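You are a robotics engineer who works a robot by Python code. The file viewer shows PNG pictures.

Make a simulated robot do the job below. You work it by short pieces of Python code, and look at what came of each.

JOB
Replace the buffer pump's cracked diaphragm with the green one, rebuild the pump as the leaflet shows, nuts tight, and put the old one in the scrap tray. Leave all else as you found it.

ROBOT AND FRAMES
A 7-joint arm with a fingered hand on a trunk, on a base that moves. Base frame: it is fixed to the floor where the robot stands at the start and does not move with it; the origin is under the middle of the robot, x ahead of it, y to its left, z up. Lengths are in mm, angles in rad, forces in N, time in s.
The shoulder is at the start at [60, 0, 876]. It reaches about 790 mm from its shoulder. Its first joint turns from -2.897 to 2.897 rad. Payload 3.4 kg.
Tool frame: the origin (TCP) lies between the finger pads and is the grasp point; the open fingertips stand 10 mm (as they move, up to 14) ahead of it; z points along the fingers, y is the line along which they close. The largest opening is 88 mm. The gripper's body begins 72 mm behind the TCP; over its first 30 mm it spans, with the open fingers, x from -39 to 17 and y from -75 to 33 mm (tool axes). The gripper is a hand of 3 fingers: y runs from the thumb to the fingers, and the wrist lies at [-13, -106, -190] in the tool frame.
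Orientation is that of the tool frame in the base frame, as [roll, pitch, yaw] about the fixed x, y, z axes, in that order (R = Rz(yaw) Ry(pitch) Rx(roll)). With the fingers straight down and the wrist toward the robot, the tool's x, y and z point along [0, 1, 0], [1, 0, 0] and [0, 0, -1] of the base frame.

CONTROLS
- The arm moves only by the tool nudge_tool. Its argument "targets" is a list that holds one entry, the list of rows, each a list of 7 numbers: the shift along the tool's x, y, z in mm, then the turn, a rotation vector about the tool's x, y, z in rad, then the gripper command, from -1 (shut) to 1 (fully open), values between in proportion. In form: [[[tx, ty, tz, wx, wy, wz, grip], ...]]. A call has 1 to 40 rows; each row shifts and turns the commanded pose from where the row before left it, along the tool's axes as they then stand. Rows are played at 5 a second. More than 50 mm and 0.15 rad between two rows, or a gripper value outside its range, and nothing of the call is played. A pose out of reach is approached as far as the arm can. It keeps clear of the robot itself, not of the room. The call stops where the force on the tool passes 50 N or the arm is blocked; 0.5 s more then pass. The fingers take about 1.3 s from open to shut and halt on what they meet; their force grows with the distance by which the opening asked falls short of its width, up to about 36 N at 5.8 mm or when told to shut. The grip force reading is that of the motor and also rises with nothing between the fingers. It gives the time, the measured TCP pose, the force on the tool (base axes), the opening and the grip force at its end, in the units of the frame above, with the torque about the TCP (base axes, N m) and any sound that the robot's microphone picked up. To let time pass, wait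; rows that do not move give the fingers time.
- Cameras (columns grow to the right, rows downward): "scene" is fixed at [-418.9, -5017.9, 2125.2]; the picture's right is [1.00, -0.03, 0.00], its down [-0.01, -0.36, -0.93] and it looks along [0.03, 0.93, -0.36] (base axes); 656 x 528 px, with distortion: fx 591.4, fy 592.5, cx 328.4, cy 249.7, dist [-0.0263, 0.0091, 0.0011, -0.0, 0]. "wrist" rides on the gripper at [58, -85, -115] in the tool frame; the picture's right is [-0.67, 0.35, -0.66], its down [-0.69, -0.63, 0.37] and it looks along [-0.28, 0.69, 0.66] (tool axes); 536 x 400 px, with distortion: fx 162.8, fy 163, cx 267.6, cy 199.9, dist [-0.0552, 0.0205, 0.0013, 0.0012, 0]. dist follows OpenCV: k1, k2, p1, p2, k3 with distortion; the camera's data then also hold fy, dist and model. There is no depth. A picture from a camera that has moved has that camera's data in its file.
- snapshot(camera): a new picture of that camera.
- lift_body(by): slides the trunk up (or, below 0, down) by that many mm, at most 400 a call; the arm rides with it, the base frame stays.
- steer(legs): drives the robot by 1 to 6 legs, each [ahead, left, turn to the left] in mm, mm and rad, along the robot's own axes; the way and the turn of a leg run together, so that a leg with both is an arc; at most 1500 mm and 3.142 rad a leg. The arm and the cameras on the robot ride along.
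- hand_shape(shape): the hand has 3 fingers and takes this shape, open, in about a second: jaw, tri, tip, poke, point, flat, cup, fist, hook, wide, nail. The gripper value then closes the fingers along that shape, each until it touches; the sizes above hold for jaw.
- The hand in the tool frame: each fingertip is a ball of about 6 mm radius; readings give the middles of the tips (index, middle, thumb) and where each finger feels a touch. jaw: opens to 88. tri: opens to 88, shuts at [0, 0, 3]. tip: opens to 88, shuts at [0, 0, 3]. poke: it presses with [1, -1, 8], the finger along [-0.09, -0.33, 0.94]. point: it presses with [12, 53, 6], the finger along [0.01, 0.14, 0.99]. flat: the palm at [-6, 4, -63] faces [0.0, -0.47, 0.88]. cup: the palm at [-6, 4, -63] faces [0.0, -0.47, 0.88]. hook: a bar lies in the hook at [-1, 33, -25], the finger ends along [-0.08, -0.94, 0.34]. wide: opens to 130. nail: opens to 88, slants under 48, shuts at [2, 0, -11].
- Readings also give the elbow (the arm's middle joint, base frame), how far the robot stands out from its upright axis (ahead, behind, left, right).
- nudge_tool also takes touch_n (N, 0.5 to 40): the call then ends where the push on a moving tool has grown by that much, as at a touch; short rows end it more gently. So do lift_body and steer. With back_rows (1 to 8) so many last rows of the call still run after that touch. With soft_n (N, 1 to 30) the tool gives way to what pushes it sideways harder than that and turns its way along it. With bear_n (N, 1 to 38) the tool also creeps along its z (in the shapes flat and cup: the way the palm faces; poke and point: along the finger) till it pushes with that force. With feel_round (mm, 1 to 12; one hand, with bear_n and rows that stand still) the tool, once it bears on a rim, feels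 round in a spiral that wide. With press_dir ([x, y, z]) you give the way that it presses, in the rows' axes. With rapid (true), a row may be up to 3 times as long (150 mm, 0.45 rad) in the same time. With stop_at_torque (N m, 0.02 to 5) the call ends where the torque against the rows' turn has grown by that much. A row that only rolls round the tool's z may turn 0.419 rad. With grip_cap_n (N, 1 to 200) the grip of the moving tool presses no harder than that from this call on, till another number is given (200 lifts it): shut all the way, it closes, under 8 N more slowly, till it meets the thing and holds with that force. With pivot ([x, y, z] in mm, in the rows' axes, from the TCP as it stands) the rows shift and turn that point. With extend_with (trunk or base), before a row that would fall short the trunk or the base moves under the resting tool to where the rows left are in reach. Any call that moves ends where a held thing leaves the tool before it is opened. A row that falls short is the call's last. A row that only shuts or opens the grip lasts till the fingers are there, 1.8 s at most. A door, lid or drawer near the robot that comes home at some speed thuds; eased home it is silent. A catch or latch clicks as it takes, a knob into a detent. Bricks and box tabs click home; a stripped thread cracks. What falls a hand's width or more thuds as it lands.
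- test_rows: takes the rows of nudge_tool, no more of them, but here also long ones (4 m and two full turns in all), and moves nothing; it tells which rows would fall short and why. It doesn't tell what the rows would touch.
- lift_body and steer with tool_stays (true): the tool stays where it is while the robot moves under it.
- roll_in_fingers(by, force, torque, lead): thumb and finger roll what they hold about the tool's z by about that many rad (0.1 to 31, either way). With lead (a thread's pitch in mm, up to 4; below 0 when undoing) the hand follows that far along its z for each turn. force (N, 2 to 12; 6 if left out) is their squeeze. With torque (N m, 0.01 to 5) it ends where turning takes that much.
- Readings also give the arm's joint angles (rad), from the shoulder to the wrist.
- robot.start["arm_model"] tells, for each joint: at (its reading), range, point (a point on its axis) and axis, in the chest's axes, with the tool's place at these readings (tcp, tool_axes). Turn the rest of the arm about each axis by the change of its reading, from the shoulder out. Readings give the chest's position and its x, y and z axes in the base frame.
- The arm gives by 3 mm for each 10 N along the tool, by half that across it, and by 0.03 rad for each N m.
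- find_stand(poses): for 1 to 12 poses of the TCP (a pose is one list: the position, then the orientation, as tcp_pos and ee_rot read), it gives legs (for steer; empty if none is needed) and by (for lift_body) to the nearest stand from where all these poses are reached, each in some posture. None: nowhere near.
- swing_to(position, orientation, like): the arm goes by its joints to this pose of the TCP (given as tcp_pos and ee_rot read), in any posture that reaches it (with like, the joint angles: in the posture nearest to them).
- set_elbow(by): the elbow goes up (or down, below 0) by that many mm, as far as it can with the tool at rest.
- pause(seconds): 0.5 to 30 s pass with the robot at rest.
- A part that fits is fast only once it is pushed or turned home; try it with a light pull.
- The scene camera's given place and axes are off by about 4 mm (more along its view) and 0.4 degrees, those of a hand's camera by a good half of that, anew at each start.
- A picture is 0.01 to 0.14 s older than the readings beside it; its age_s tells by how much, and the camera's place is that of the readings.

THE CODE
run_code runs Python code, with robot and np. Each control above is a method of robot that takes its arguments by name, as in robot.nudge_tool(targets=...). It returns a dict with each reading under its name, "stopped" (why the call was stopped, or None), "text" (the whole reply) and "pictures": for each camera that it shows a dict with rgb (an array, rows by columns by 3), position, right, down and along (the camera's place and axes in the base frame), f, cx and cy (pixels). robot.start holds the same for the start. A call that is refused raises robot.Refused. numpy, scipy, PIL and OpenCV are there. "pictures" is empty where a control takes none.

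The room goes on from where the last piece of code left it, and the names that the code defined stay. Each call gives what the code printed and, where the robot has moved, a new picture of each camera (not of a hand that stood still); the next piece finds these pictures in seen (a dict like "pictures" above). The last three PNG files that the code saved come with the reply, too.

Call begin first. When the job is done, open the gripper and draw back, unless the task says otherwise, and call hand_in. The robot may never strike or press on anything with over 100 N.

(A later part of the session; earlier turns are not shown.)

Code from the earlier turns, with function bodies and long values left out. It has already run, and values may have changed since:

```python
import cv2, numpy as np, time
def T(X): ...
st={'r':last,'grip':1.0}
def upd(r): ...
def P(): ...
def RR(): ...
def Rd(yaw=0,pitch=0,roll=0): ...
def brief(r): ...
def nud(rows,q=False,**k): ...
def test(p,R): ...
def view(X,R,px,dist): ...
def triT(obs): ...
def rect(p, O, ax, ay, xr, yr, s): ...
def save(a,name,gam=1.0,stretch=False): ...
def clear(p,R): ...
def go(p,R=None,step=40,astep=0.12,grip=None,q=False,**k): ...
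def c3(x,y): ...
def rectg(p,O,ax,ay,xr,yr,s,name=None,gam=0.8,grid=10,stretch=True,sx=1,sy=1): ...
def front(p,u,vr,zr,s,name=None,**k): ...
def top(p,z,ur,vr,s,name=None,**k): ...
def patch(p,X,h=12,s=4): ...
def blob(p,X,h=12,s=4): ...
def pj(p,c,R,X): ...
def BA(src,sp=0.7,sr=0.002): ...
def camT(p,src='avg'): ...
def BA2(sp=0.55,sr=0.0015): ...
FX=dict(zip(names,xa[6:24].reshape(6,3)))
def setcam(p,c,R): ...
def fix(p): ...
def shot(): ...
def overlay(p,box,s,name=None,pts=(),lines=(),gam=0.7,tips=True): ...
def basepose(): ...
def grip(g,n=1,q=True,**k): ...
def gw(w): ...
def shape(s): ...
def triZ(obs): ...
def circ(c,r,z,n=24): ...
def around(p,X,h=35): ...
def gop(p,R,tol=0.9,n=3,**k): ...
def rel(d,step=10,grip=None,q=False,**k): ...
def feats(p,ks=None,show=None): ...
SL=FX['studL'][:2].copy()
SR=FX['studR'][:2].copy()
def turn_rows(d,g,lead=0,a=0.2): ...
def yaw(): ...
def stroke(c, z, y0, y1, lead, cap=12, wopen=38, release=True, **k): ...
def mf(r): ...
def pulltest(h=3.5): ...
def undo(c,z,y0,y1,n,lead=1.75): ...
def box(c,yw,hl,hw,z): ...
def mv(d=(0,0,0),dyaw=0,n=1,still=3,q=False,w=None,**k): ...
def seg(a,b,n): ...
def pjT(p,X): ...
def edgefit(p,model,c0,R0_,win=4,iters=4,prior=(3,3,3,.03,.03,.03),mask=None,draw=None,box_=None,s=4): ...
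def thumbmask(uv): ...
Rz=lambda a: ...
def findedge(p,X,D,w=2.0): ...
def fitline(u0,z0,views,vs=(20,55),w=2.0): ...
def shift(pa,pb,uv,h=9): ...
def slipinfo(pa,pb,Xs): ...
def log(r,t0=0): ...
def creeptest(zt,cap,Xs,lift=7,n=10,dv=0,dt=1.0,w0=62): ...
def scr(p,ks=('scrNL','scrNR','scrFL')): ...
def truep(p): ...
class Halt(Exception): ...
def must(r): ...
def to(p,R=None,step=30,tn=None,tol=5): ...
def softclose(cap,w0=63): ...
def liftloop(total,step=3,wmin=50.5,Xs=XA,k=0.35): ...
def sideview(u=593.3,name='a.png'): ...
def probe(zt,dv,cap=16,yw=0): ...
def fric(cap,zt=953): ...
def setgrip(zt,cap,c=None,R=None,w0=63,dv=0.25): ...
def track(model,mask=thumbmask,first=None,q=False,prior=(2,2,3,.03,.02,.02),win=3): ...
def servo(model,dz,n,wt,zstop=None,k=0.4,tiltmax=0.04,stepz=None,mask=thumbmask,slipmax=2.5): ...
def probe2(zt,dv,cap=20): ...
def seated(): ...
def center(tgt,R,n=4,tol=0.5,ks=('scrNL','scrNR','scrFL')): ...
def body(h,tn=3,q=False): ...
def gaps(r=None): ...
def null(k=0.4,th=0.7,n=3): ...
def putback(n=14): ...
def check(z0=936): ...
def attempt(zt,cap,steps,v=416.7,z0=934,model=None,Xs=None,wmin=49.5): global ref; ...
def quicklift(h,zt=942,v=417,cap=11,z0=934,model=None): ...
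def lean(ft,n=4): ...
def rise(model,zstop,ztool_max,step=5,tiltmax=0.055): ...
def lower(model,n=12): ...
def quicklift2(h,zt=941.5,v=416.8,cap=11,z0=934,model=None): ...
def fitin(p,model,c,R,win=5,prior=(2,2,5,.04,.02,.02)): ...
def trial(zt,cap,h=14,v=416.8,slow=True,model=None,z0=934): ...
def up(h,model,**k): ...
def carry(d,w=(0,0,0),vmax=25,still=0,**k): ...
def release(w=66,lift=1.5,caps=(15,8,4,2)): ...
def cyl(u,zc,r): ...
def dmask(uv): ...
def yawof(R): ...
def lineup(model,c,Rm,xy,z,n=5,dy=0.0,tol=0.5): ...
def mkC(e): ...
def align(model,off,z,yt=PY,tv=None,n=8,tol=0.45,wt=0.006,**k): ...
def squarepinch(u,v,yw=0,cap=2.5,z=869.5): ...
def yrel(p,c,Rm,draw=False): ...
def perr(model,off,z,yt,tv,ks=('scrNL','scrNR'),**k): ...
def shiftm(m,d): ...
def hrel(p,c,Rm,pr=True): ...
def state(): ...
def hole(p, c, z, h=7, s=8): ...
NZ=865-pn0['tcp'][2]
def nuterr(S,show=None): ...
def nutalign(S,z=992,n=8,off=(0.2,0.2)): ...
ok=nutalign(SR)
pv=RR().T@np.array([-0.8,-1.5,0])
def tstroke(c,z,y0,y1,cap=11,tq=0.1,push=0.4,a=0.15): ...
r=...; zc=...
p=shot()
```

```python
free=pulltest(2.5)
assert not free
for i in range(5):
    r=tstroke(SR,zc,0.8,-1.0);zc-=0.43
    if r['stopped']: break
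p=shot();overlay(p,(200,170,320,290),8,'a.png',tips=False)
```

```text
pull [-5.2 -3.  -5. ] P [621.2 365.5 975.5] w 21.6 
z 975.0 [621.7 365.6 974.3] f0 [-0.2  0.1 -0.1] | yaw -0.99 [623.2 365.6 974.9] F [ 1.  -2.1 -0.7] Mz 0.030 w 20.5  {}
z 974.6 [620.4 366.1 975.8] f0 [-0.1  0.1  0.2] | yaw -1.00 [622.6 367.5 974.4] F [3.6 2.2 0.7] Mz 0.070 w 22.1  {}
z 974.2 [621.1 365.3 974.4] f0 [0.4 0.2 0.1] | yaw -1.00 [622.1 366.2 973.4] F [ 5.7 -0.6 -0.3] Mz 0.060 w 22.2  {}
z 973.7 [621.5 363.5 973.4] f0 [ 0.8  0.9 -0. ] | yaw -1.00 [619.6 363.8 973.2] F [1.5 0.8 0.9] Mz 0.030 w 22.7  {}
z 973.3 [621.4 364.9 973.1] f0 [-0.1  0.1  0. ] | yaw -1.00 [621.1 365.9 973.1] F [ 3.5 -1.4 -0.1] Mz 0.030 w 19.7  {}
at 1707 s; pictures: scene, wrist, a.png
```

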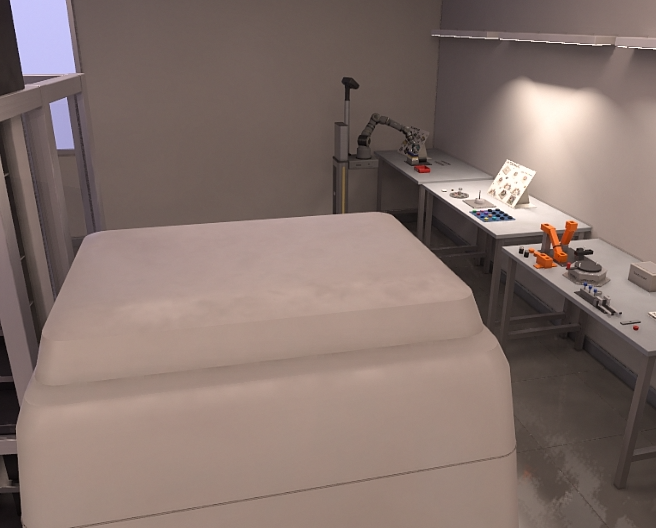

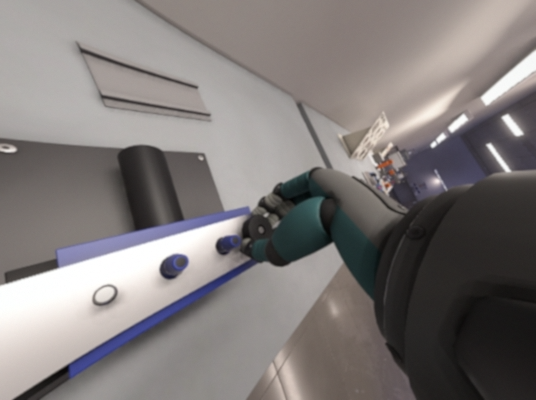

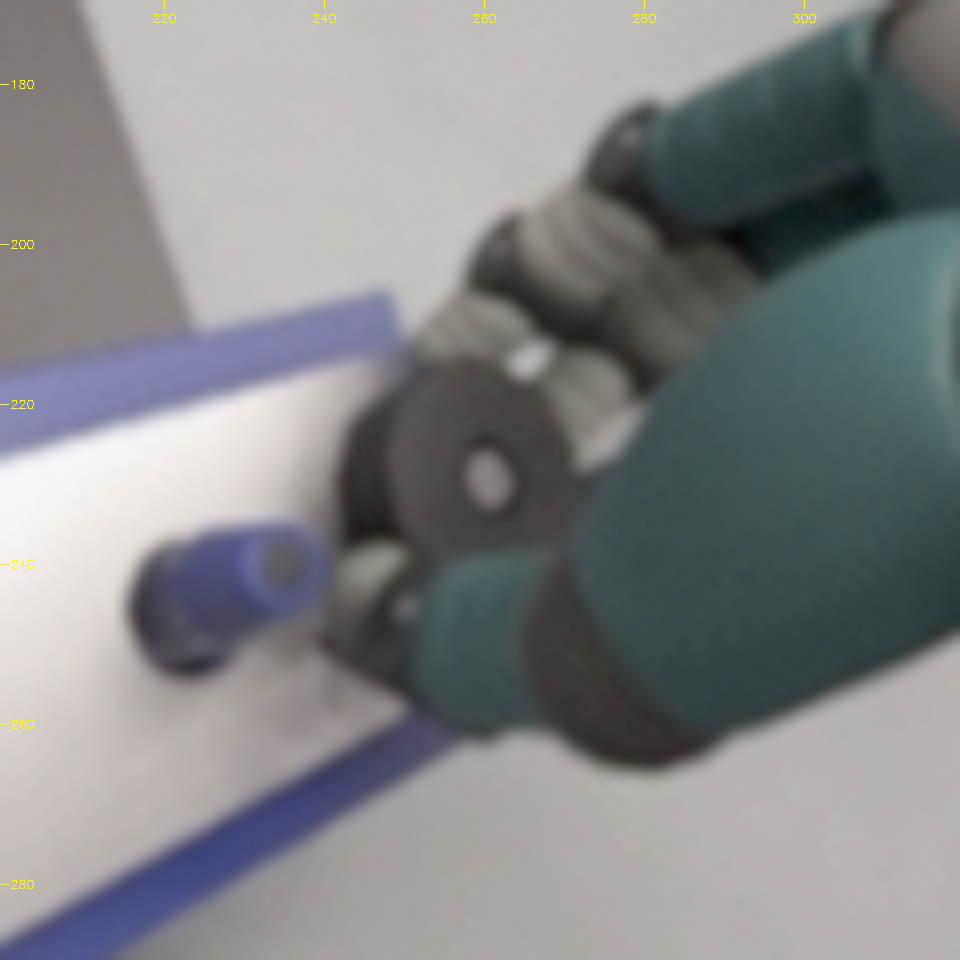

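```python
for i in range(4):
    zc=max(zc,972.6)
    r=tstroke(SR,zc,0.8,-1.0,cap=12,tq=0.1,a=0.1);zc-=0.43
    if r['stopped']: break
r2=upd(robot.pause(seconds=0.5));print(r2['text'])
p=shot();overlay(p,(200,170,320,290),8,'a.png',tips=False)
```

```text
z 972.9 [621.2 364.2 972.3] f0 [-0.1  0.1 -0. ] | yaw -1.00 [621.9 365.3 971.6] F [ 1.3 -0.4  1.5] Mz 0.040 w 21.4  {}
z 972.6 [621.8 365.4 971.4] f0 [ 0.5  0.1 -0. ] | yaw -1.00 [621.8 365.7 971.8] F [-1.9 -1.6  0.5] Mz 0.050 w 15.2  {}
z 972.6 [621.  365.2 974.6] f0 [1.  0.4 0. ] | yaw 0.09 [620.9 365.3 974.2] F [ 1.6 -1.9  1.3] Mz 0.030 w 22.1 stopped in row 8: the torque grew by the amount asked; the commanded pose is now the measu {}
t: 1738.3
tcp_pos: [531.2, 486.7, 974.1]
ee_rot: [3.134, 0.004, 1.87]
wrist_force: [2.0, -1.9, 0.8]
mean force: [1.63, -1.11, 1.12]
torque: [0.0, 0.0, 0.13]
grip_width: 22.5
finger_force: 11.3
shape: tri
fingertips: [[6.7, 16.6, 2.3], [-8.3, 15.9, 2.3], [-0.4, -18.2, 1.9]]
touch: [[6.5, 12.8, 3.5], [-5.8, 13.4, 3.1], [-0.3, -14.7, 2.1]]
joint angles: [0.209, 0.379, 0.101, 1.843, 0.311, 0.293, -0.48]
elbow: [168.9, 409.7, 1324.0]
trunk travel left (down, up): [-567.0, 23.0]
robot x, y, heading: [-20.4, 394.1, 0.217]
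stands out: [608.0, 261.0, 276.0, 274.0]
chest position: [-18.9, 393.5, 1091.9]
chest axes: [[0.9769, 0.2135, 0.0001], [-0.2135, 0.9769, -0.0003], [-0.0001, 0.0002, 1.0]]
stops so far: 1, the hardest at 72 N
at 1738 s; pictures: scene, wrist, a.png
```

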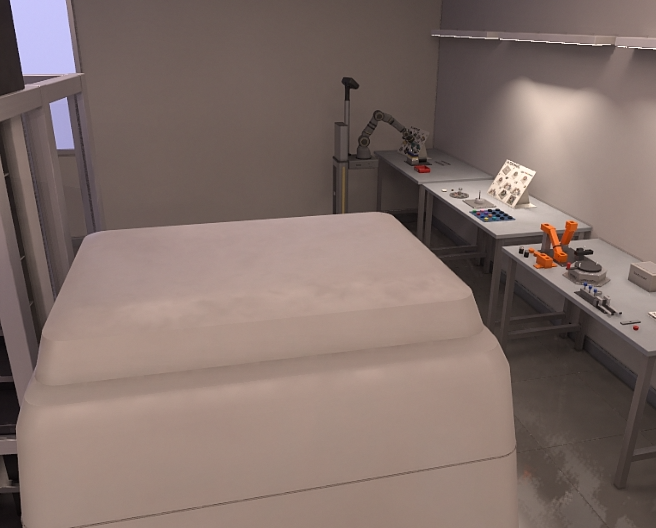

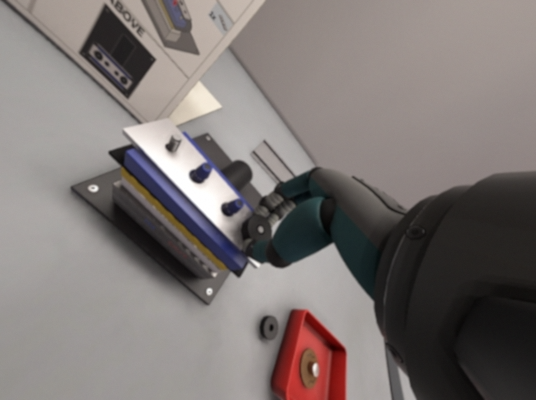

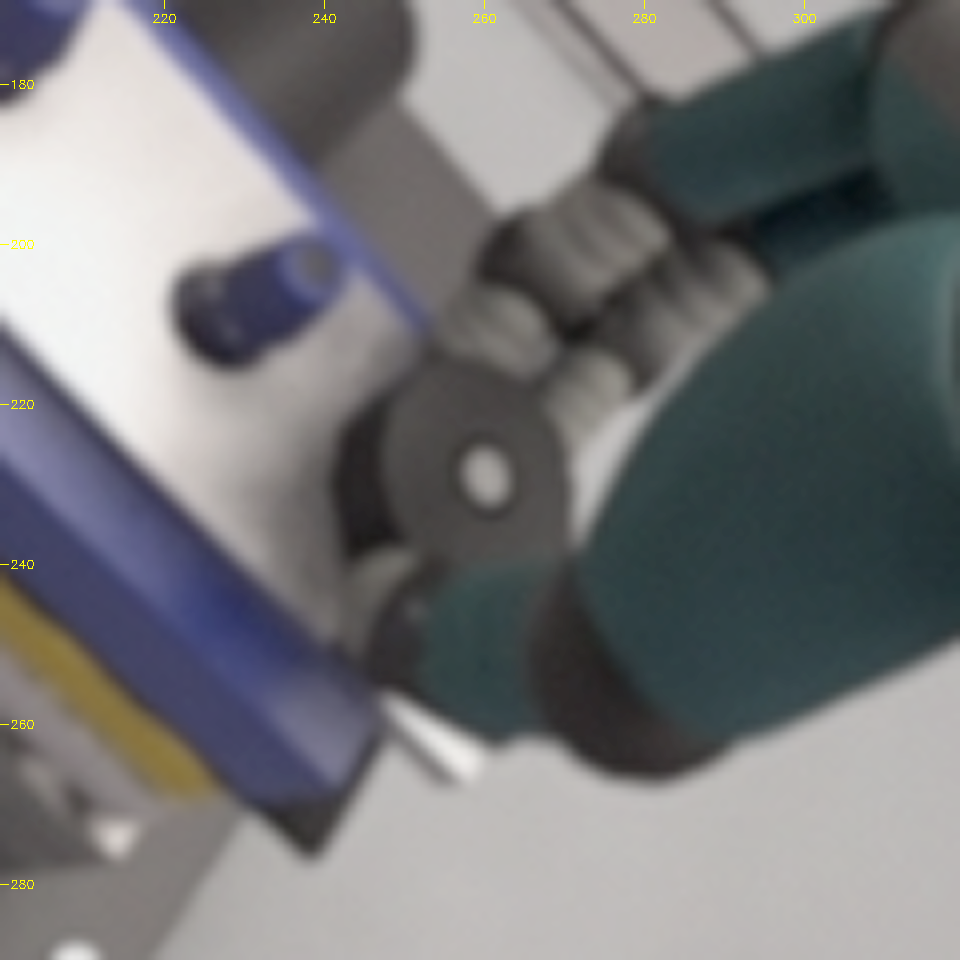

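```python
must(grip(gw(42),3))
to([SR[0],SR[1],1005],Rd(0.1))
to([596.5,216.3,1005],Rd(0.2))
up(-80,None)
gop([596.5,216.3,P()[2]],Rd(0.2))
up(-45,None,touch_n=4)
pn=shot();cn=hole(pn,[597,216],865);print(cn,P())
top(pn,865,(570,622),(190,242),10,'a.png',grid=5)
```

```text
at [ 622.4  364.9 1004.6] yaw 0.104 w 41.0 0.1 F [ 0.8 -0.2  0.1]
at [ 598.1  216.8 1006.2] yaw 0.200 w 41.0 0.1 F [ 0.4  0.4 -0.1]
P [596.3 216.5 928.7] F [-0.4  0.5 -0.3] M [ 0.01  0.01 -0.01] w 41.0 0.0 gap [nan nan nan] dz [nan nan nan]  {}
stop None t 1746.0 P [596.7 215.1 928.8] yaw 0.200 zax [-0.007  0.002 -1.   ] F [-1.   0.6 -0.3] M [0.   0.   0.02] w 41.0 ff 0.1 {}
P [594.9 215.9 885.1] F [0.1 0.1 0.1] M [-0.02 -0.02  0.02] w 41.0 0.1 gap [nan nan nan] dz [nan nan nan]  {}
[597.447 215.633] [594.883 215.935 885.1  ]
at 1749 s; pictures: scene, wrist, a.png
```

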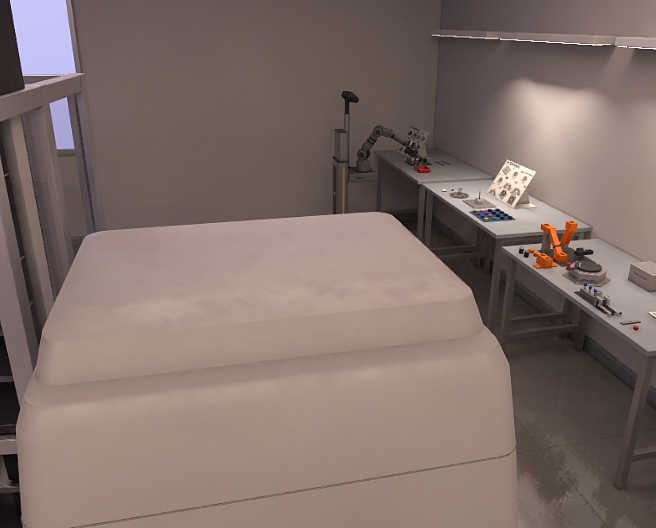

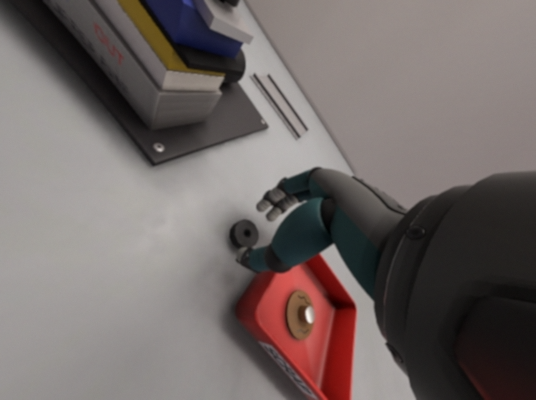

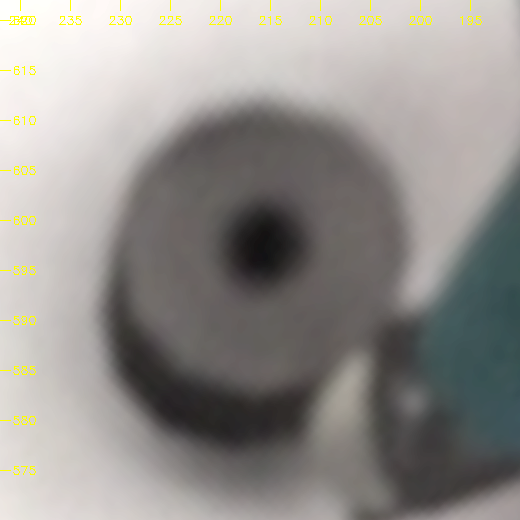

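```python
mv([2.2,-0.2,0],still=1)
up(862.8-P()[2],None,touch_n=3)
must(grip(-1,4,grip_cap_n=5));must(grip(-1,3,grip_cap_n=9));log(st['r'])
pn0=shot();cn=hole(pn0,pn0['tcp'],865);NZ=865-pn0['tcp'][2];print(cn,pn0['tcp'],NZ)
up(20,None)
pn=shot();cn=hole(pn,pn['tcp'],pn['tcp'][2]+NZ);print(cn-pn['tcp'][:2],st['r']['trunk travel left (down, up)'])
up(115,None)
must(carry([0,0,1012-P()[2]]))
must(carry([SL[0]+0.6-P()[0],SL[1]+1.0-P()[1],0],w=[0,0,-0.2],vmax=25))
e,p=nuterr(SL,'a.png')
```

```text
P [598.6 215.7 884.3] yaw 0.201 z [-0.007  0.001] F [ 0.  -0.4  0. ] M [-0.03 -0.03  0.  ] w 41.0 0.2 {} 
P [599.2 214.2 863.9] F [-0.5 -0.1  0.6] M [0.   0.   0.02] w 41.0 0.1 gap [nan nan nan] dz [nan nan nan]  {}
t 1754.2 F [-0.1 -0.1  0.2] w 19.8 9.2 [[8.2, 16.9, 3.2], [-8.3, 15.9, 3.4], [-0.2, -17.9, 1.5]] [[7.1, 13.0, 4.2], [-5.2, 11.9, 3.4], [1.0, -14.0, 2.5]]
[599.178 216.762] [599.754 215.484 862.429] 2.5714922683307577
P [599.1 215.5 880.8] F [-0.5  0.1 -0.5] M [-0.   -0.01  0.02] w 19.8 8.9 gap [3.9 3.6 3.8] dz [0.8 0.7 1.5]  {}
[-0.588  1.363] [-441.0, 149.0]
P [597.9 215.  997.5] F [-0.7  0.4  0.1] M [-0.01  0.   -0.01] w 20.1 8.8 gap [4.6 3.8 4.2] dz [0.2 0.3 1. ]  {}
P [ 599.   215.3 1010.2] yaw 0.201 F [ 0.7 -0.7 -0.3] w 19.9  {}
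P [ 622.7  469.6 1011.2] yaw 0.002 F [-0.5  0.8 -0.8] w 19.9  {}
  bore-tcp [-0.54  1.22] err [-1.07 -4.28] z 1011.0 {'scrNL': array([-0.8, -1.2]), 'scrNR': array([-1.1, -2.3])}
at 1761 s; pictures: scene, wrist, a.png
```

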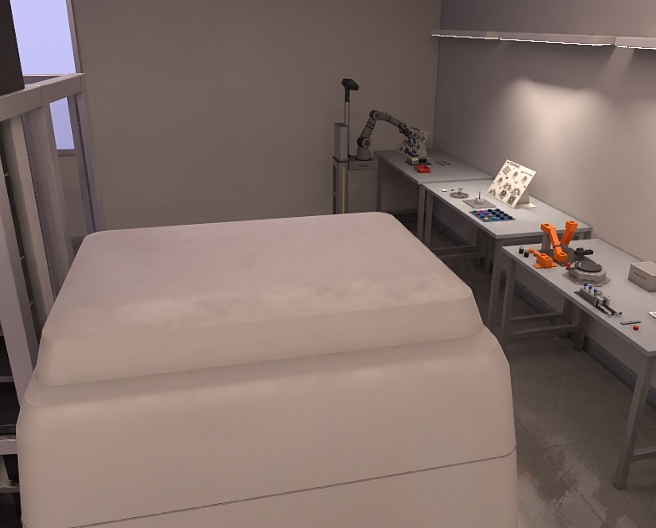

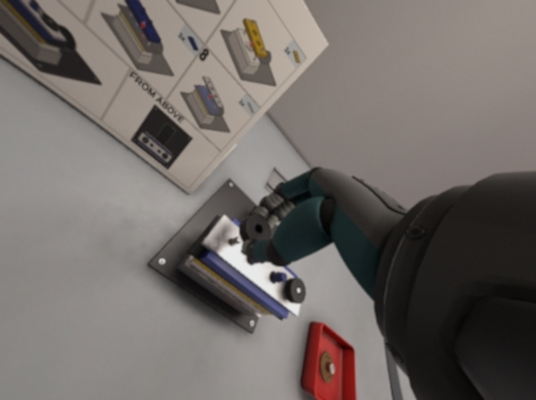

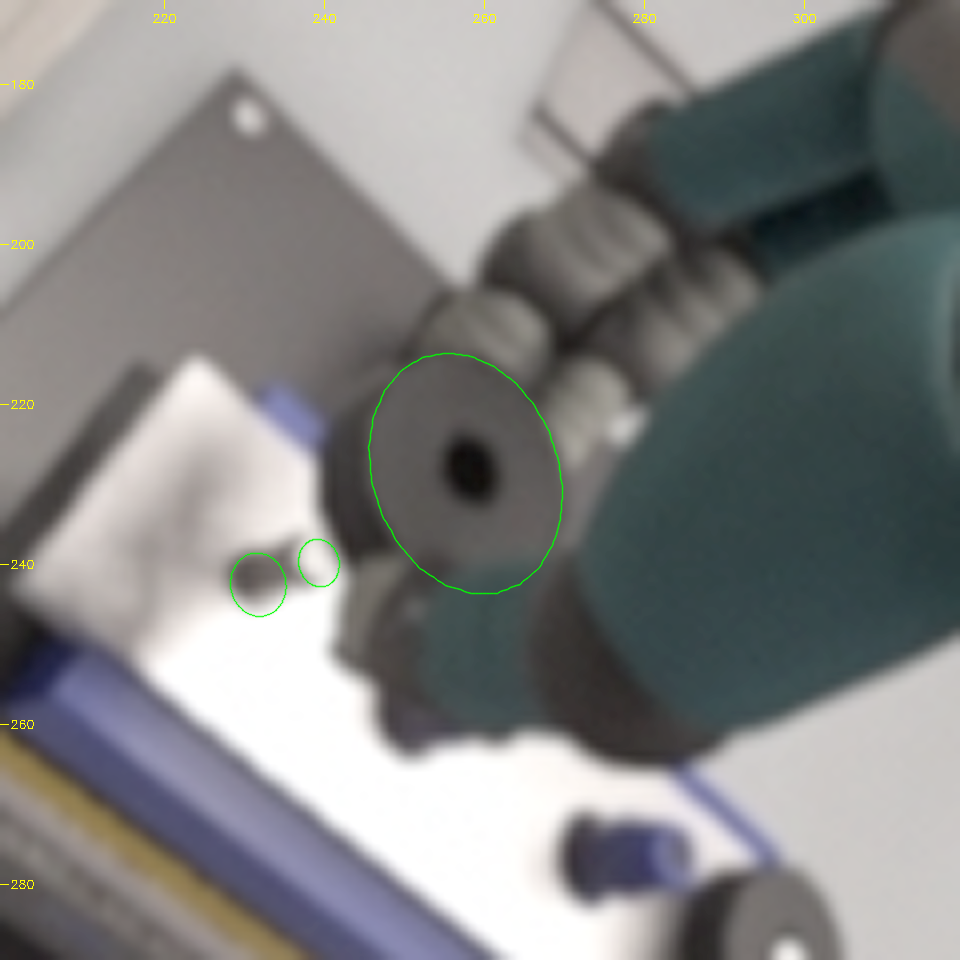

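```python
ok=nutalign(SL,z=993,off=(0.3,0.45));print(ok)
if ok:
    e,p=nuterr(SL);bo=hole(p,p['tcp'],p['tcp'][2]+NZ)-p['tcp'][:2]
    up(-21,None,touch_n=2.0)
    r=upd(robot.pause(seconds=0.5));print(mf(r),P())
    e,p=nuterr(SL,'a.png')
```

```text
bore-tcp [-0.55  1.23] err [-1.06 -4.28] z 1011.0 {'scrNL': array([-0.8, -1.2]), 'scrNR': array([-1.1, -2.2])}
  bore-tcp [-0.56  1.27] err [ 0.23 -0.46] z 998.1 {'scrNL': array([ 0.5, -0.4]), 'scrNR': array([ 0.2, -1.8])}
  bore-tcp [-0.58  1.27] err [-0.79 -0.75] z 992.9 {'scrNL': array([ 0. , -0.2]), 'scrNR': array([-0.3, -1.4])}
  bore-tcp [-0.58  1.24] err [-0.42 -0.62] z 993.3 {'scrNL': array([-0. , -0.3]), 'scrNR': array([-0.1, -1.4])}
True
  bore-tcp [-0.55  1.28] err [-0.46 -0.66] z 993.3 {'scrNL': array([-0. , -0.3]), 'scrNR': array([-0.1, -1.4])}
STOP P [622.3 466.8 977.6] F [1.2 1.5 0.2] M [ 0.03 -0.03 -0.02] w 20.1 8.9 gap [3.8 4.2 2.9] dz [-0.9  0.  -1. ] the force on the tool changed by as much as was asked; the commanded pose is now the measured one {}
[ 1.064  0.387 -0.2  ] [622.287 466.834 977.7  ]
  bore-tcp [1.77 0.3 ] err [-2.4   0.11] z 977.4 {'scrNL': array([ 0. , -0.4]), 'scrNR': array([ 0.1, -1.7])}
at 1766 s; pictures: scene, wrist, a.png
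```

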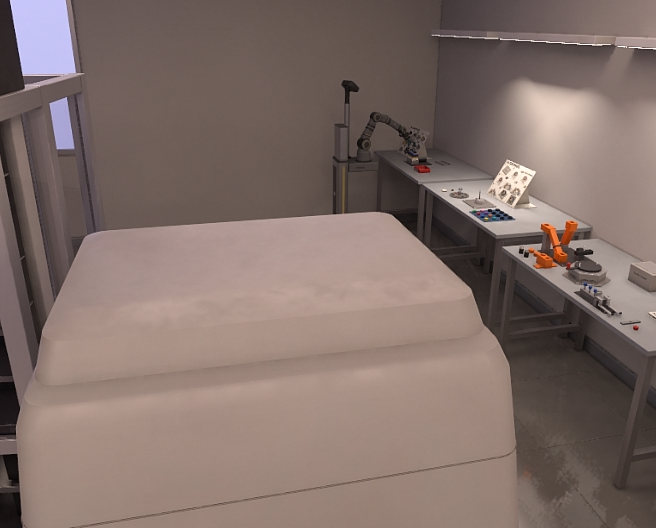

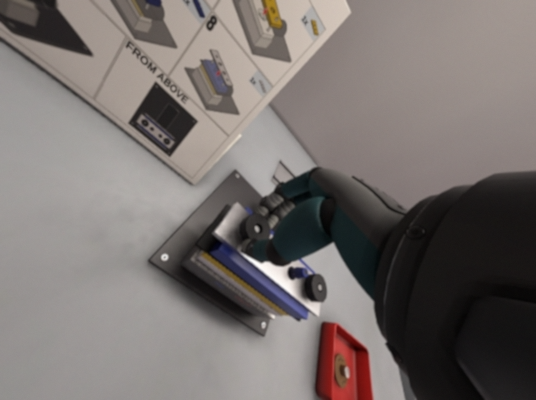

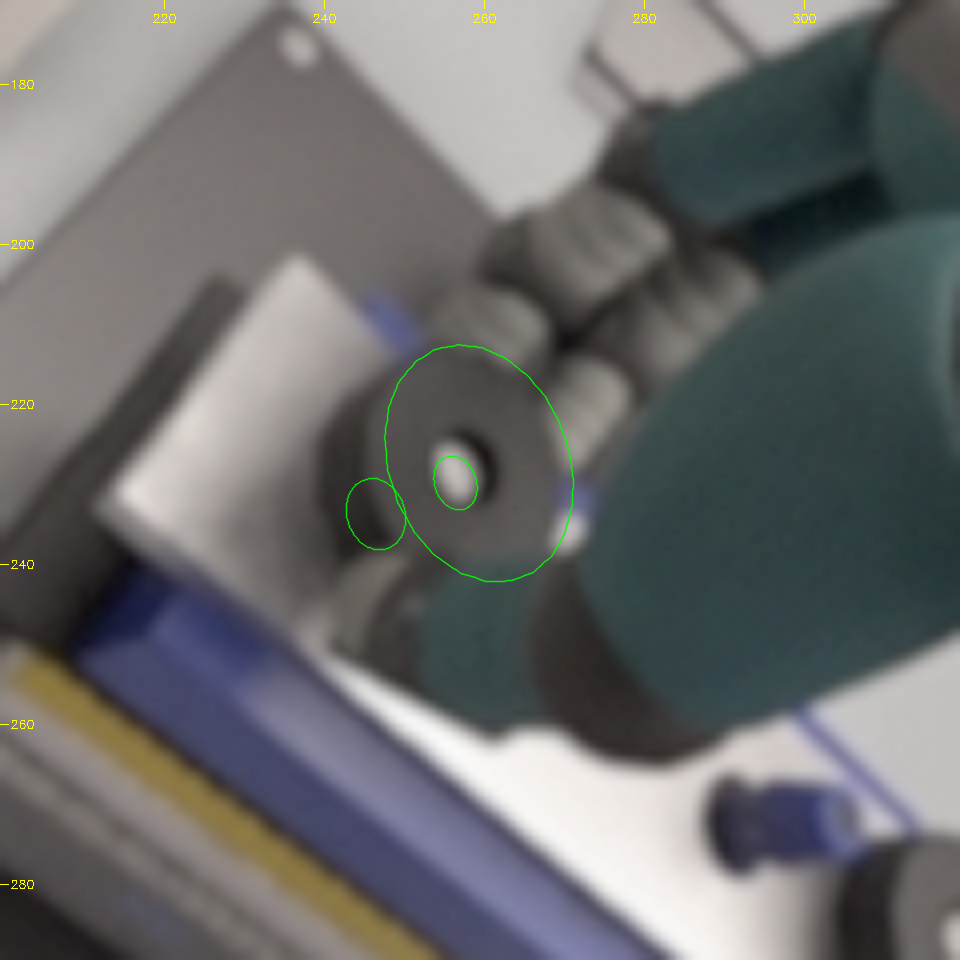

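```python
pv=RR().T@np.array([*bo,0])
rows=[list(x) for x in turn_rows(-0.8-yaw(),-1,1.5,0.15)];rows[0][2]+=0.8
r=nud(rows,q=True,pivot=[float(x) for x in pv],stop_at_torque=0.1);brief(r)
zc=976.6
for i in range(3):
    r=tstroke(SL,zc,1.0,-0.8);zc-=0.43
    if r['stopped']: break
free=pulltest(2.5)
p=shot();overlay(p,(200,170,320,290),8,'a.png',tips=False)
```

```text
stop None t 1768.0 P [621.9 467.2 976.7] yaw -0.797 zax [ 0.    -0.005 -1.   ] F [ 0.8  2.1 -1.7] M [ 0.03 -0.03  0.01] w 20.3 ff 9.2 {'touch': [[7.3, 12.7, 2.5], [-5.9, 11.2, 3.4], [-0.1, -14.5, 2.1]]}
z 976.6 [622.2 468.3 976.1] f0 [-0.2  0.1  0.1] | yaw -0.79 [622.6 468.8 976.2] F [ 0.9 -1.3  0.5] Mz 0.030 w 21.4  {}
z 976.2 [622.7 469.4 974.6] f0 [-0.2  0.  -0. ] | yaw -0.80 [623.1 469.8 974.4] F [ 0.8 -1.9  0.1] Mz 0.060 w 20.0  {}
z 975.7 [622.2 470.1 976.3] f0 [-0.2  0.   0.1] | yaw -0.80 [624.  468.9 974.7] F [ 3.7 -0.1  0.1] Mz 0.040 w 20.2  {}
   pull [ 2.4 -1.6 -2.6] P [624.2 469.  975. ] w 20.1
at 1799 s; pictures: scene, wrist, a.png
```

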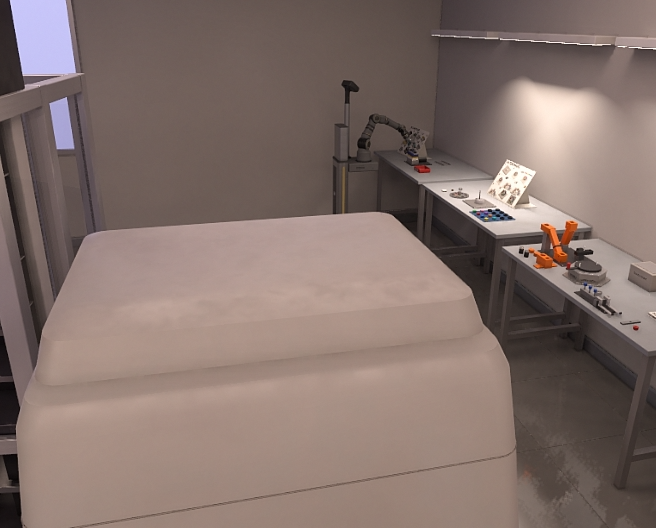

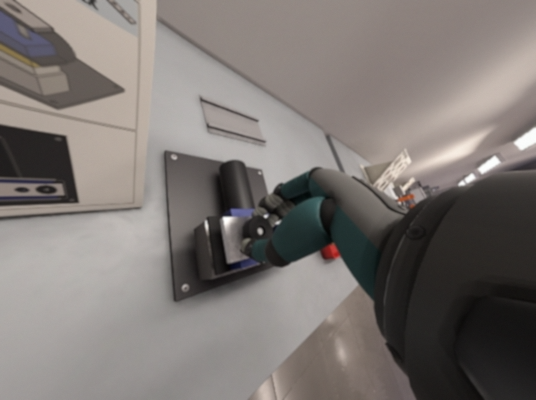

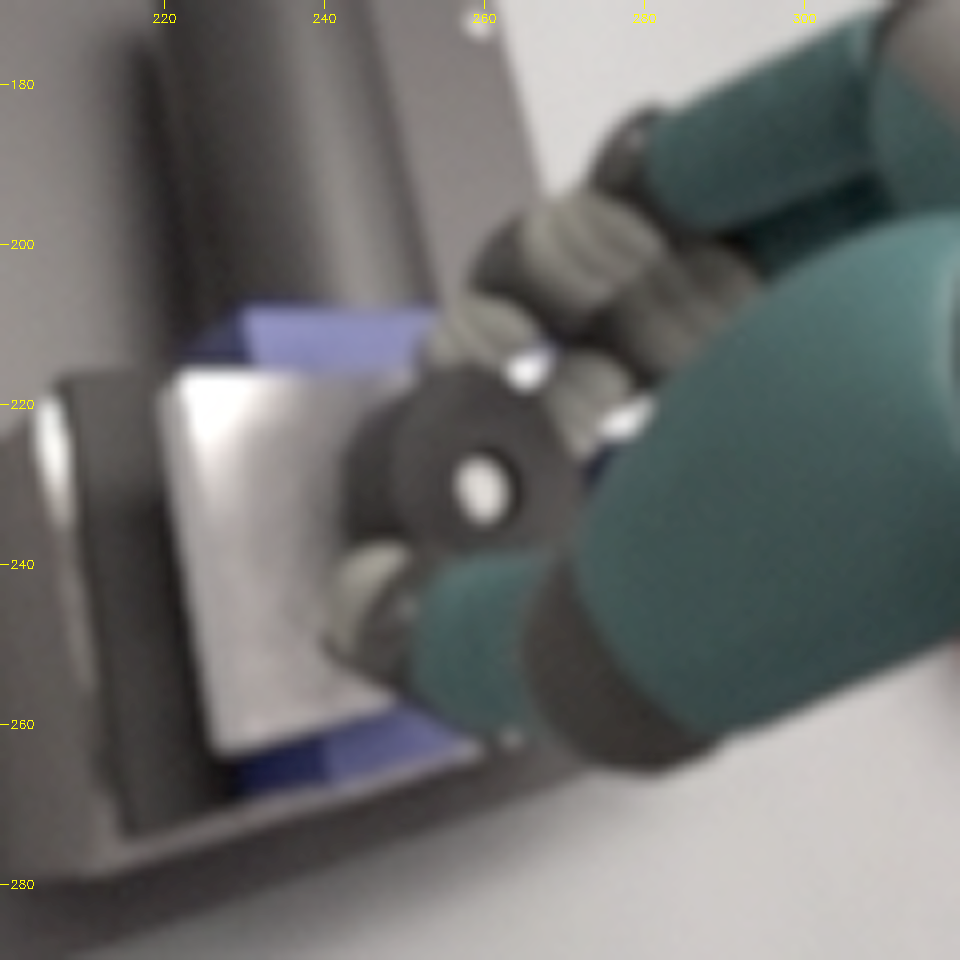

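```python
tot=6.2
for i in range(10):
    zc=max(zc,972.8)
    r=tstroke(SL,zc,1.0,-0.8,cap=12,tq=0.1,a=0.15 if tot<15 else 0.1);zc-=0.43;tot+=1.0-yaw()
    if r['stopped']: break
print(tot)
r2=upd(robot.pause(seconds=0.5));print(r2['torque'],mf(r2))
p=shot();overlay(p,(200,170,320,290),8,'a.png',tips=False)
```

```text
z 975.3 [622.4 467.9 974.8] f0 [-0.1 -0.1 -0. ] | yaw -0.80 [623.1 468.2 974.5] F [-2.8 -0.9  0.7] Mz 0.010 w 21.1  {}
z 974.9 [622.5 468.6 974.6] f0 [ 0.1  0.5 -0.1] | yaw -0.80 [622.2 468.5 974.8] F [-1.5 -0.7  0.5] Mz 0.010 w 22.9  {}
z 974.5 [622.2 469.3 973.8] f0 [0.1 0.6 0.2] | yaw -0.80 [621.7 469.4 974.4] F [ 3.8 -1.2 -0.2] Mz 0.060 w 21.3  {}
z 974.0 [621.7 470.9 975.8] f0 [0.1 0.2 0. ] | yaw -0.80 [623.3 469.5 974.3] F [ 5.2 -2.5 -0.2] Mz 0.030 w 21.6  {}
z 973.6 [622.9 468.1 972.7] f0 [0.5 0.3 0. ] | yaw -0.80 [621.8 469.8 974.4] F [-0.3 -4.2  0.3] Mz 0.030 w 21.6  {}
z 973.2 [621.4 469.7 975.1] f0 [-0.2  0.1  0.2] | yaw -0.80 [624.6 470.2 973.4] F [ 0.7 -0.  -0.3] Mz 0.010 w 20.9  {}
z 972.8 [622.3 469.  973.1] f0 [0.3 0.4 0. ] | yaw -0.80 [622.8 468.7 973. ] F [ 4.3  1.6 -0.1] Mz 0.030 w 16.4  {}
z 972.8 [622.2 468.5 972.7] f0 [ 0.1  0.1 -0. ] | yaw -0.17 [621.6 471.1 973.3] F [ 2.  -0.   1.2] Mz 0.100 w 20.3 stopped in row 13: the torque grew by the amount asked; the commanded pose is now the meas {}
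19.973411355193395
[0.0, -0.05, 0.1] [1.927 0.213 1.66 ]
at 1880 s; pictures: scene, wrist, a.png
```

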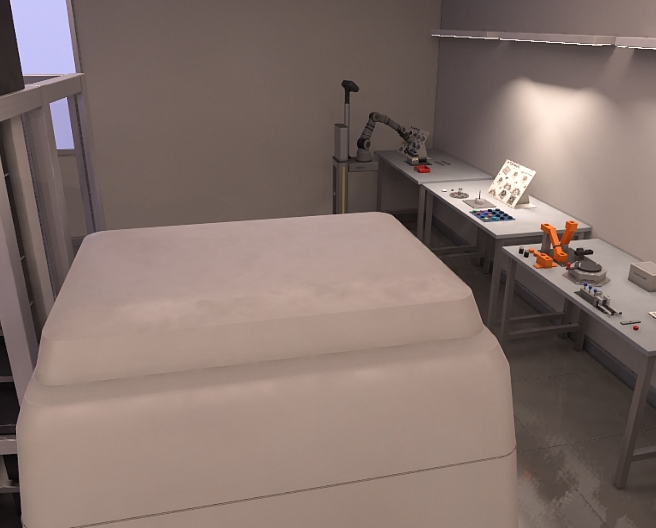

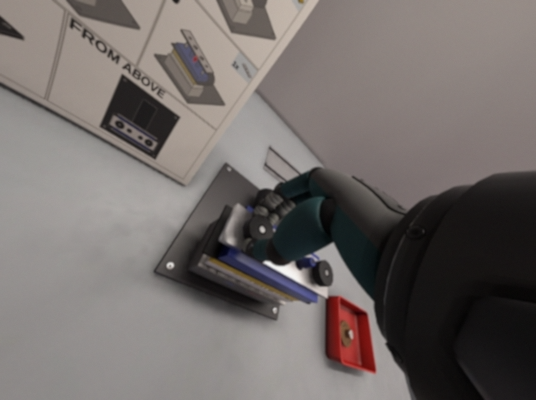

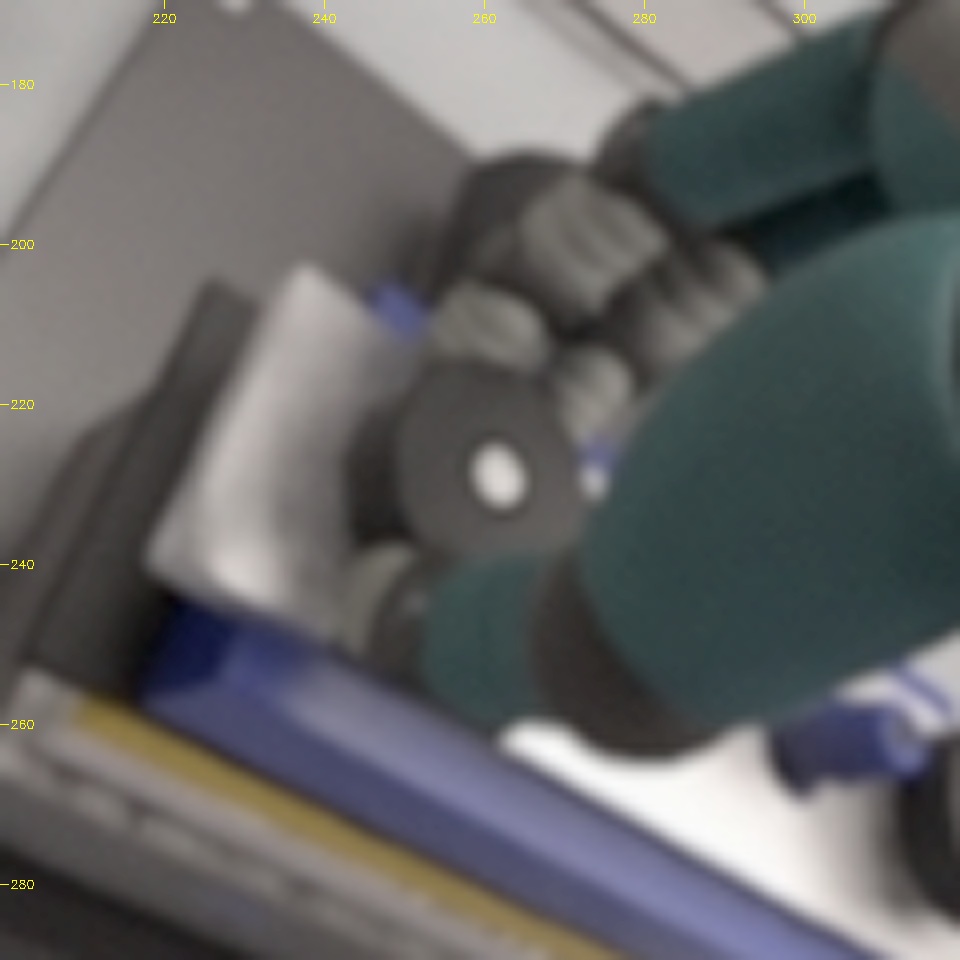

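```python
def mz(n=4):
    v=[]
    for i in range(n):
        r=upd(robot.pause(seconds=0.5));v.append(T(r['torque'])[2])
    return np.mean(v)
def final(c,y0,tq=0.2,cap=16,step=0.05,n=16):
    must(nud([[0,0,0,0,0,0,gw(38)]]*3,q=True))
    must(nud(turn_rows(y0-yaw(),gw(38),0,0.25),q=True))
    for i in range(3):
        e=np.array([*c,973.0])-P()
        if np.linalg.norm(e)>1.0: must(go(P()+0.7*e,Rd(y0),q=True))
    m0=mz(3)
    must(grip(-1,3,grip_cap_n=8));must(grip(-1,3,grip_cap_n=cap))
    ims=[shot()];print('m0 %.3f'%m0,P().round(1),'w',st['r']['grip_width'])
    for i in range(n):
        r=nud(turn_rows(-step,-1,1.5,0.05),q=True)
        snd={k:r[k] for k in r if 'sound' in k or 'hear' in k}
        m=mz(3)-m0;print('yaw %.3f'%yaw(),'Mz %.3f'%m,'F',mf(st['r']).round(1),'w',st['r']['grip_width'],snd,r['stopped'] or '')
        if m>tq or r['stopped']: break
    ims.append(shot())
    return ims
ims=final(SL,0.4)
save(np.hstack([overlay(q,(225,195,295,265),8,tips=False) for q in ims]),'a.png')
```

```text
m0 -0.007 [621.9 469.8 972.8] w 21.1
yaw 0.348 Mz 0.040 F [-2.8  1.4  0.3] w 19.2 {} 
yaw 0.301 Mz 0.103 F [-2.5  2.1  0.3] w 20.1 {} 
yaw 0.246 Mz 0.093 F [-1.2  2.6 -0.2] w 21.1 {} 
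yaw 0.203 Mz 0.103 F [-0.2  2.2  1. ] w 20.9 {} 
yaw 0.153 Mz 0.133 F [-0.6  0.7  0.9] w 20.5 {} 
yaw 0.098 Mz 0.143 F [ 0.3 -2.2  0.5] w 20.1 {} 
yaw 0.055 Mz 0.133 F [ 1.  -2.5  1.2] w 19.9 {} 
yaw -0.003 Mz 0.160 F [ 0.8 -2.6  0.2] w 19.5 {} 
yaw -0.049 Mz 0.157 F [ 1.5 -0.6  1.2] w 19.4 {} 
yaw -0.095 Mz 0.160 F [1.8 0.5 1. ] w 19.4 {} 
yaw -0.148 Mz 0.157 F [ 1.7 -1.3  1.4] w 19.4 {} 
yaw -0.197 Mz 0.187 F [ 1.1 -2.3  1.2] w 19.4 {} 
yaw -0.245 Mz 0.167 F [ 1.4 -0.5  1.4] w 19.1 {} 
yaw -0.298 Mz 0.180 F [-1.7 -1.6 -0. ] w 18.6 {} 
yaw -0.347 Mz 0.183 F [ 0.5 -2.7  0.7] w 19.1 {} 
yaw -0.396 Mz 0.203 F [-2.6 -2.2  0.3] w 18.9 {}
at 1924 s; pictures: scene, wrist, a.png
```

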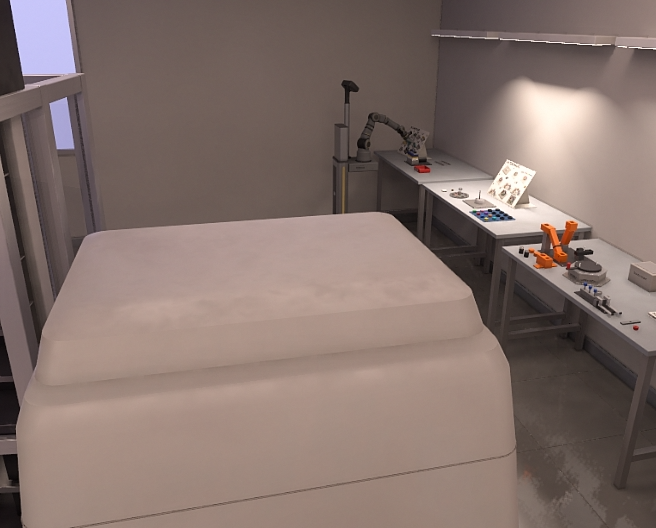

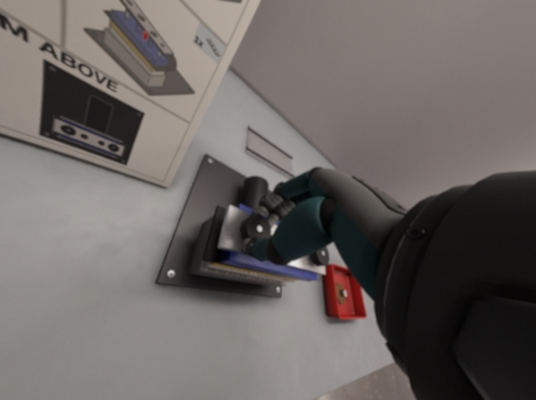

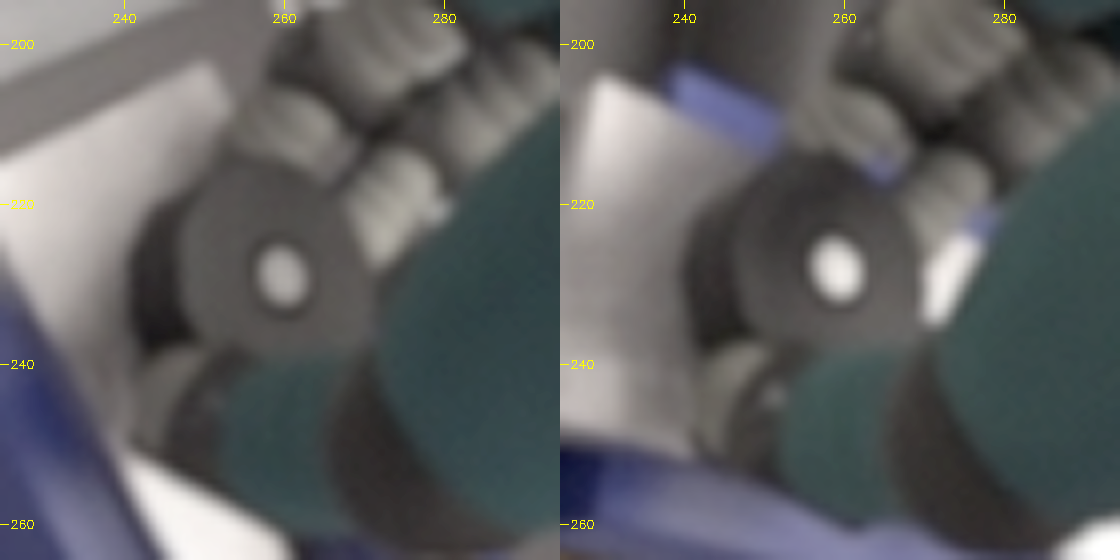

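```python
for i in range(6):
    r=nud(turn_rows(0.04,-1,1.5,0.05),q=True);m=mz(4)+0.007;print('yaw %.3f'%yaw(),'Mz %.3f'%m,'F',mf(st['r']).round(1),'w',st['r']['grip_width'])
for i in range(7):
    r=nud(turn_rows(-0.04,-1,1.5,0.05),q=True);m=mz(4)+0.007;print('yaw %.3f'%yaw(),'Mz %.3f'%m,'F',mf(st['r']).round(1),'w',st['r']['grip_width'],{k:r[k] for k in r if 'sound' in k or 'hear' in k})
```

```text
yaw -0.362 Mz 0.165 F [-1.6 -0.5 -0.3] w 19.2
yaw -0.325 Mz 0.062 F [-0.9 -2.6 -0.1] w 19.7
yaw -0.287 Mz -0.011 F [-3.2 -3.2 -0.5] w 19.0
yaw -0.247 Mz -0.048 F [-2.8 -3.3  0.1] w 19.3
yaw -0.211 Mz -0.083 F [-2.1 -2.5  0. ] w 20.1
yaw -0.171 Mz -0.153 F [-2.8 -1.3  0.3] w 19.8
yaw -0.207 Mz -0.108 F [-2.1 -1.1  0.1] w 20.0 {}
yaw -0.241 Mz -0.045 F [-2.7  0.8  0.1] w 20.2 {}
yaw -0.284 Mz -0.006 F [-0.5 -0.1  0.3] w 19.4 {}
yaw -0.320 Mz 0.040 F [0.4 0.5 0.3] w 20.4 {}
yaw -0.361 Mz 0.112 F [ 0.6 -1.3  0.2] w 20.5 {}
yaw -0.396 Mz 0.177 F [0.8 0.3 1. ] w 19.9 {}
yaw -0.434 Mz 0.195 F [-1.4  0.3  0.7] w 19.9 {}
at 1960 s; pictures: scene, wrist
```

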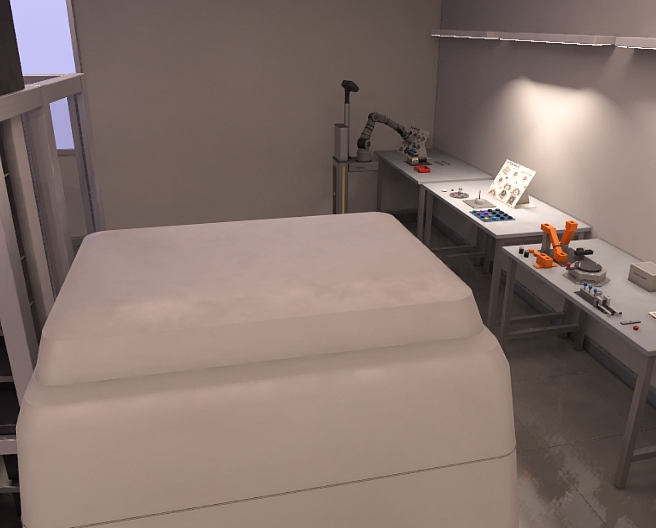

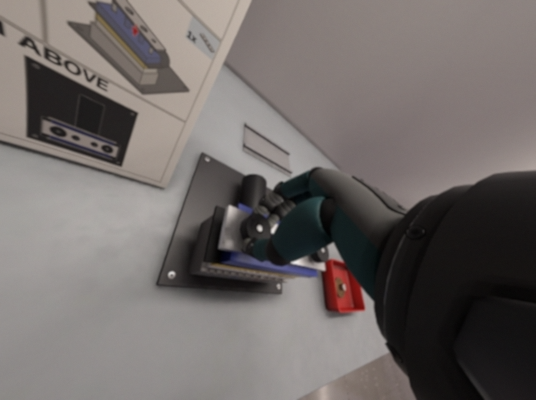

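```python
nud(turn_rows(0.1,-1,1.5,0.05),q=True)
ims=final(SL,0.8,tq=0.34,cap=22,step=0.1,n=15)
save(np.hstack([overlay(q,(225,195,295,265),8,tips=False) for q in ims]),'a.png')
```

```text
m0 0.020 [620.8 468.6 973.7] w 19.7
yaw 0.700 Mz 0.073 F [-2.   2.4 -0.2] w 18.8 {} 
yaw 0.609 Mz 0.177 F [-1.1  2.1 -0.1] w 18.1 {} 
yaw 0.505 Mz 0.187 F [-2.4  2.  -0. ] w 17.8 {} 
yaw 0.406 Mz 0.183 F [-1.9  1.8 -1.6] w 17.9 {} 
yaw 0.311 Mz 0.213 F [-1.   3.4 -0.1] w 17.9 {} 
yaw 0.206 Mz 0.217 F [-0.8  5.   0.6] w 17.2 {} 
yaw 0.113 Mz 0.240 F [0.1 4.2 0.1] w 17.6 {} 
yaw 0.005 Mz 0.193 F [0.3 3.8 0.1] w 17.7 {} 
yaw -0.093 Mz 0.237 F [ 0.7  3.6 -1.9] w 17.6 {} 
yaw -0.188 Mz 0.293 F [ 1.9  3.1 -0.2] w 17.8 {} 
yaw -0.290 Mz 0.307 F [ 1.  3. -0.] w 17.8 {} 
yaw -0.389 Mz 0.330 F [ 3.9  2.1 -0. ] w 17.8 {} 
yaw -0.487 Mz 0.363 F [ 3.4  1.7 -0.2] w 17.8 {}
at 2002 s; pictures: scene, wrist, a.png
```

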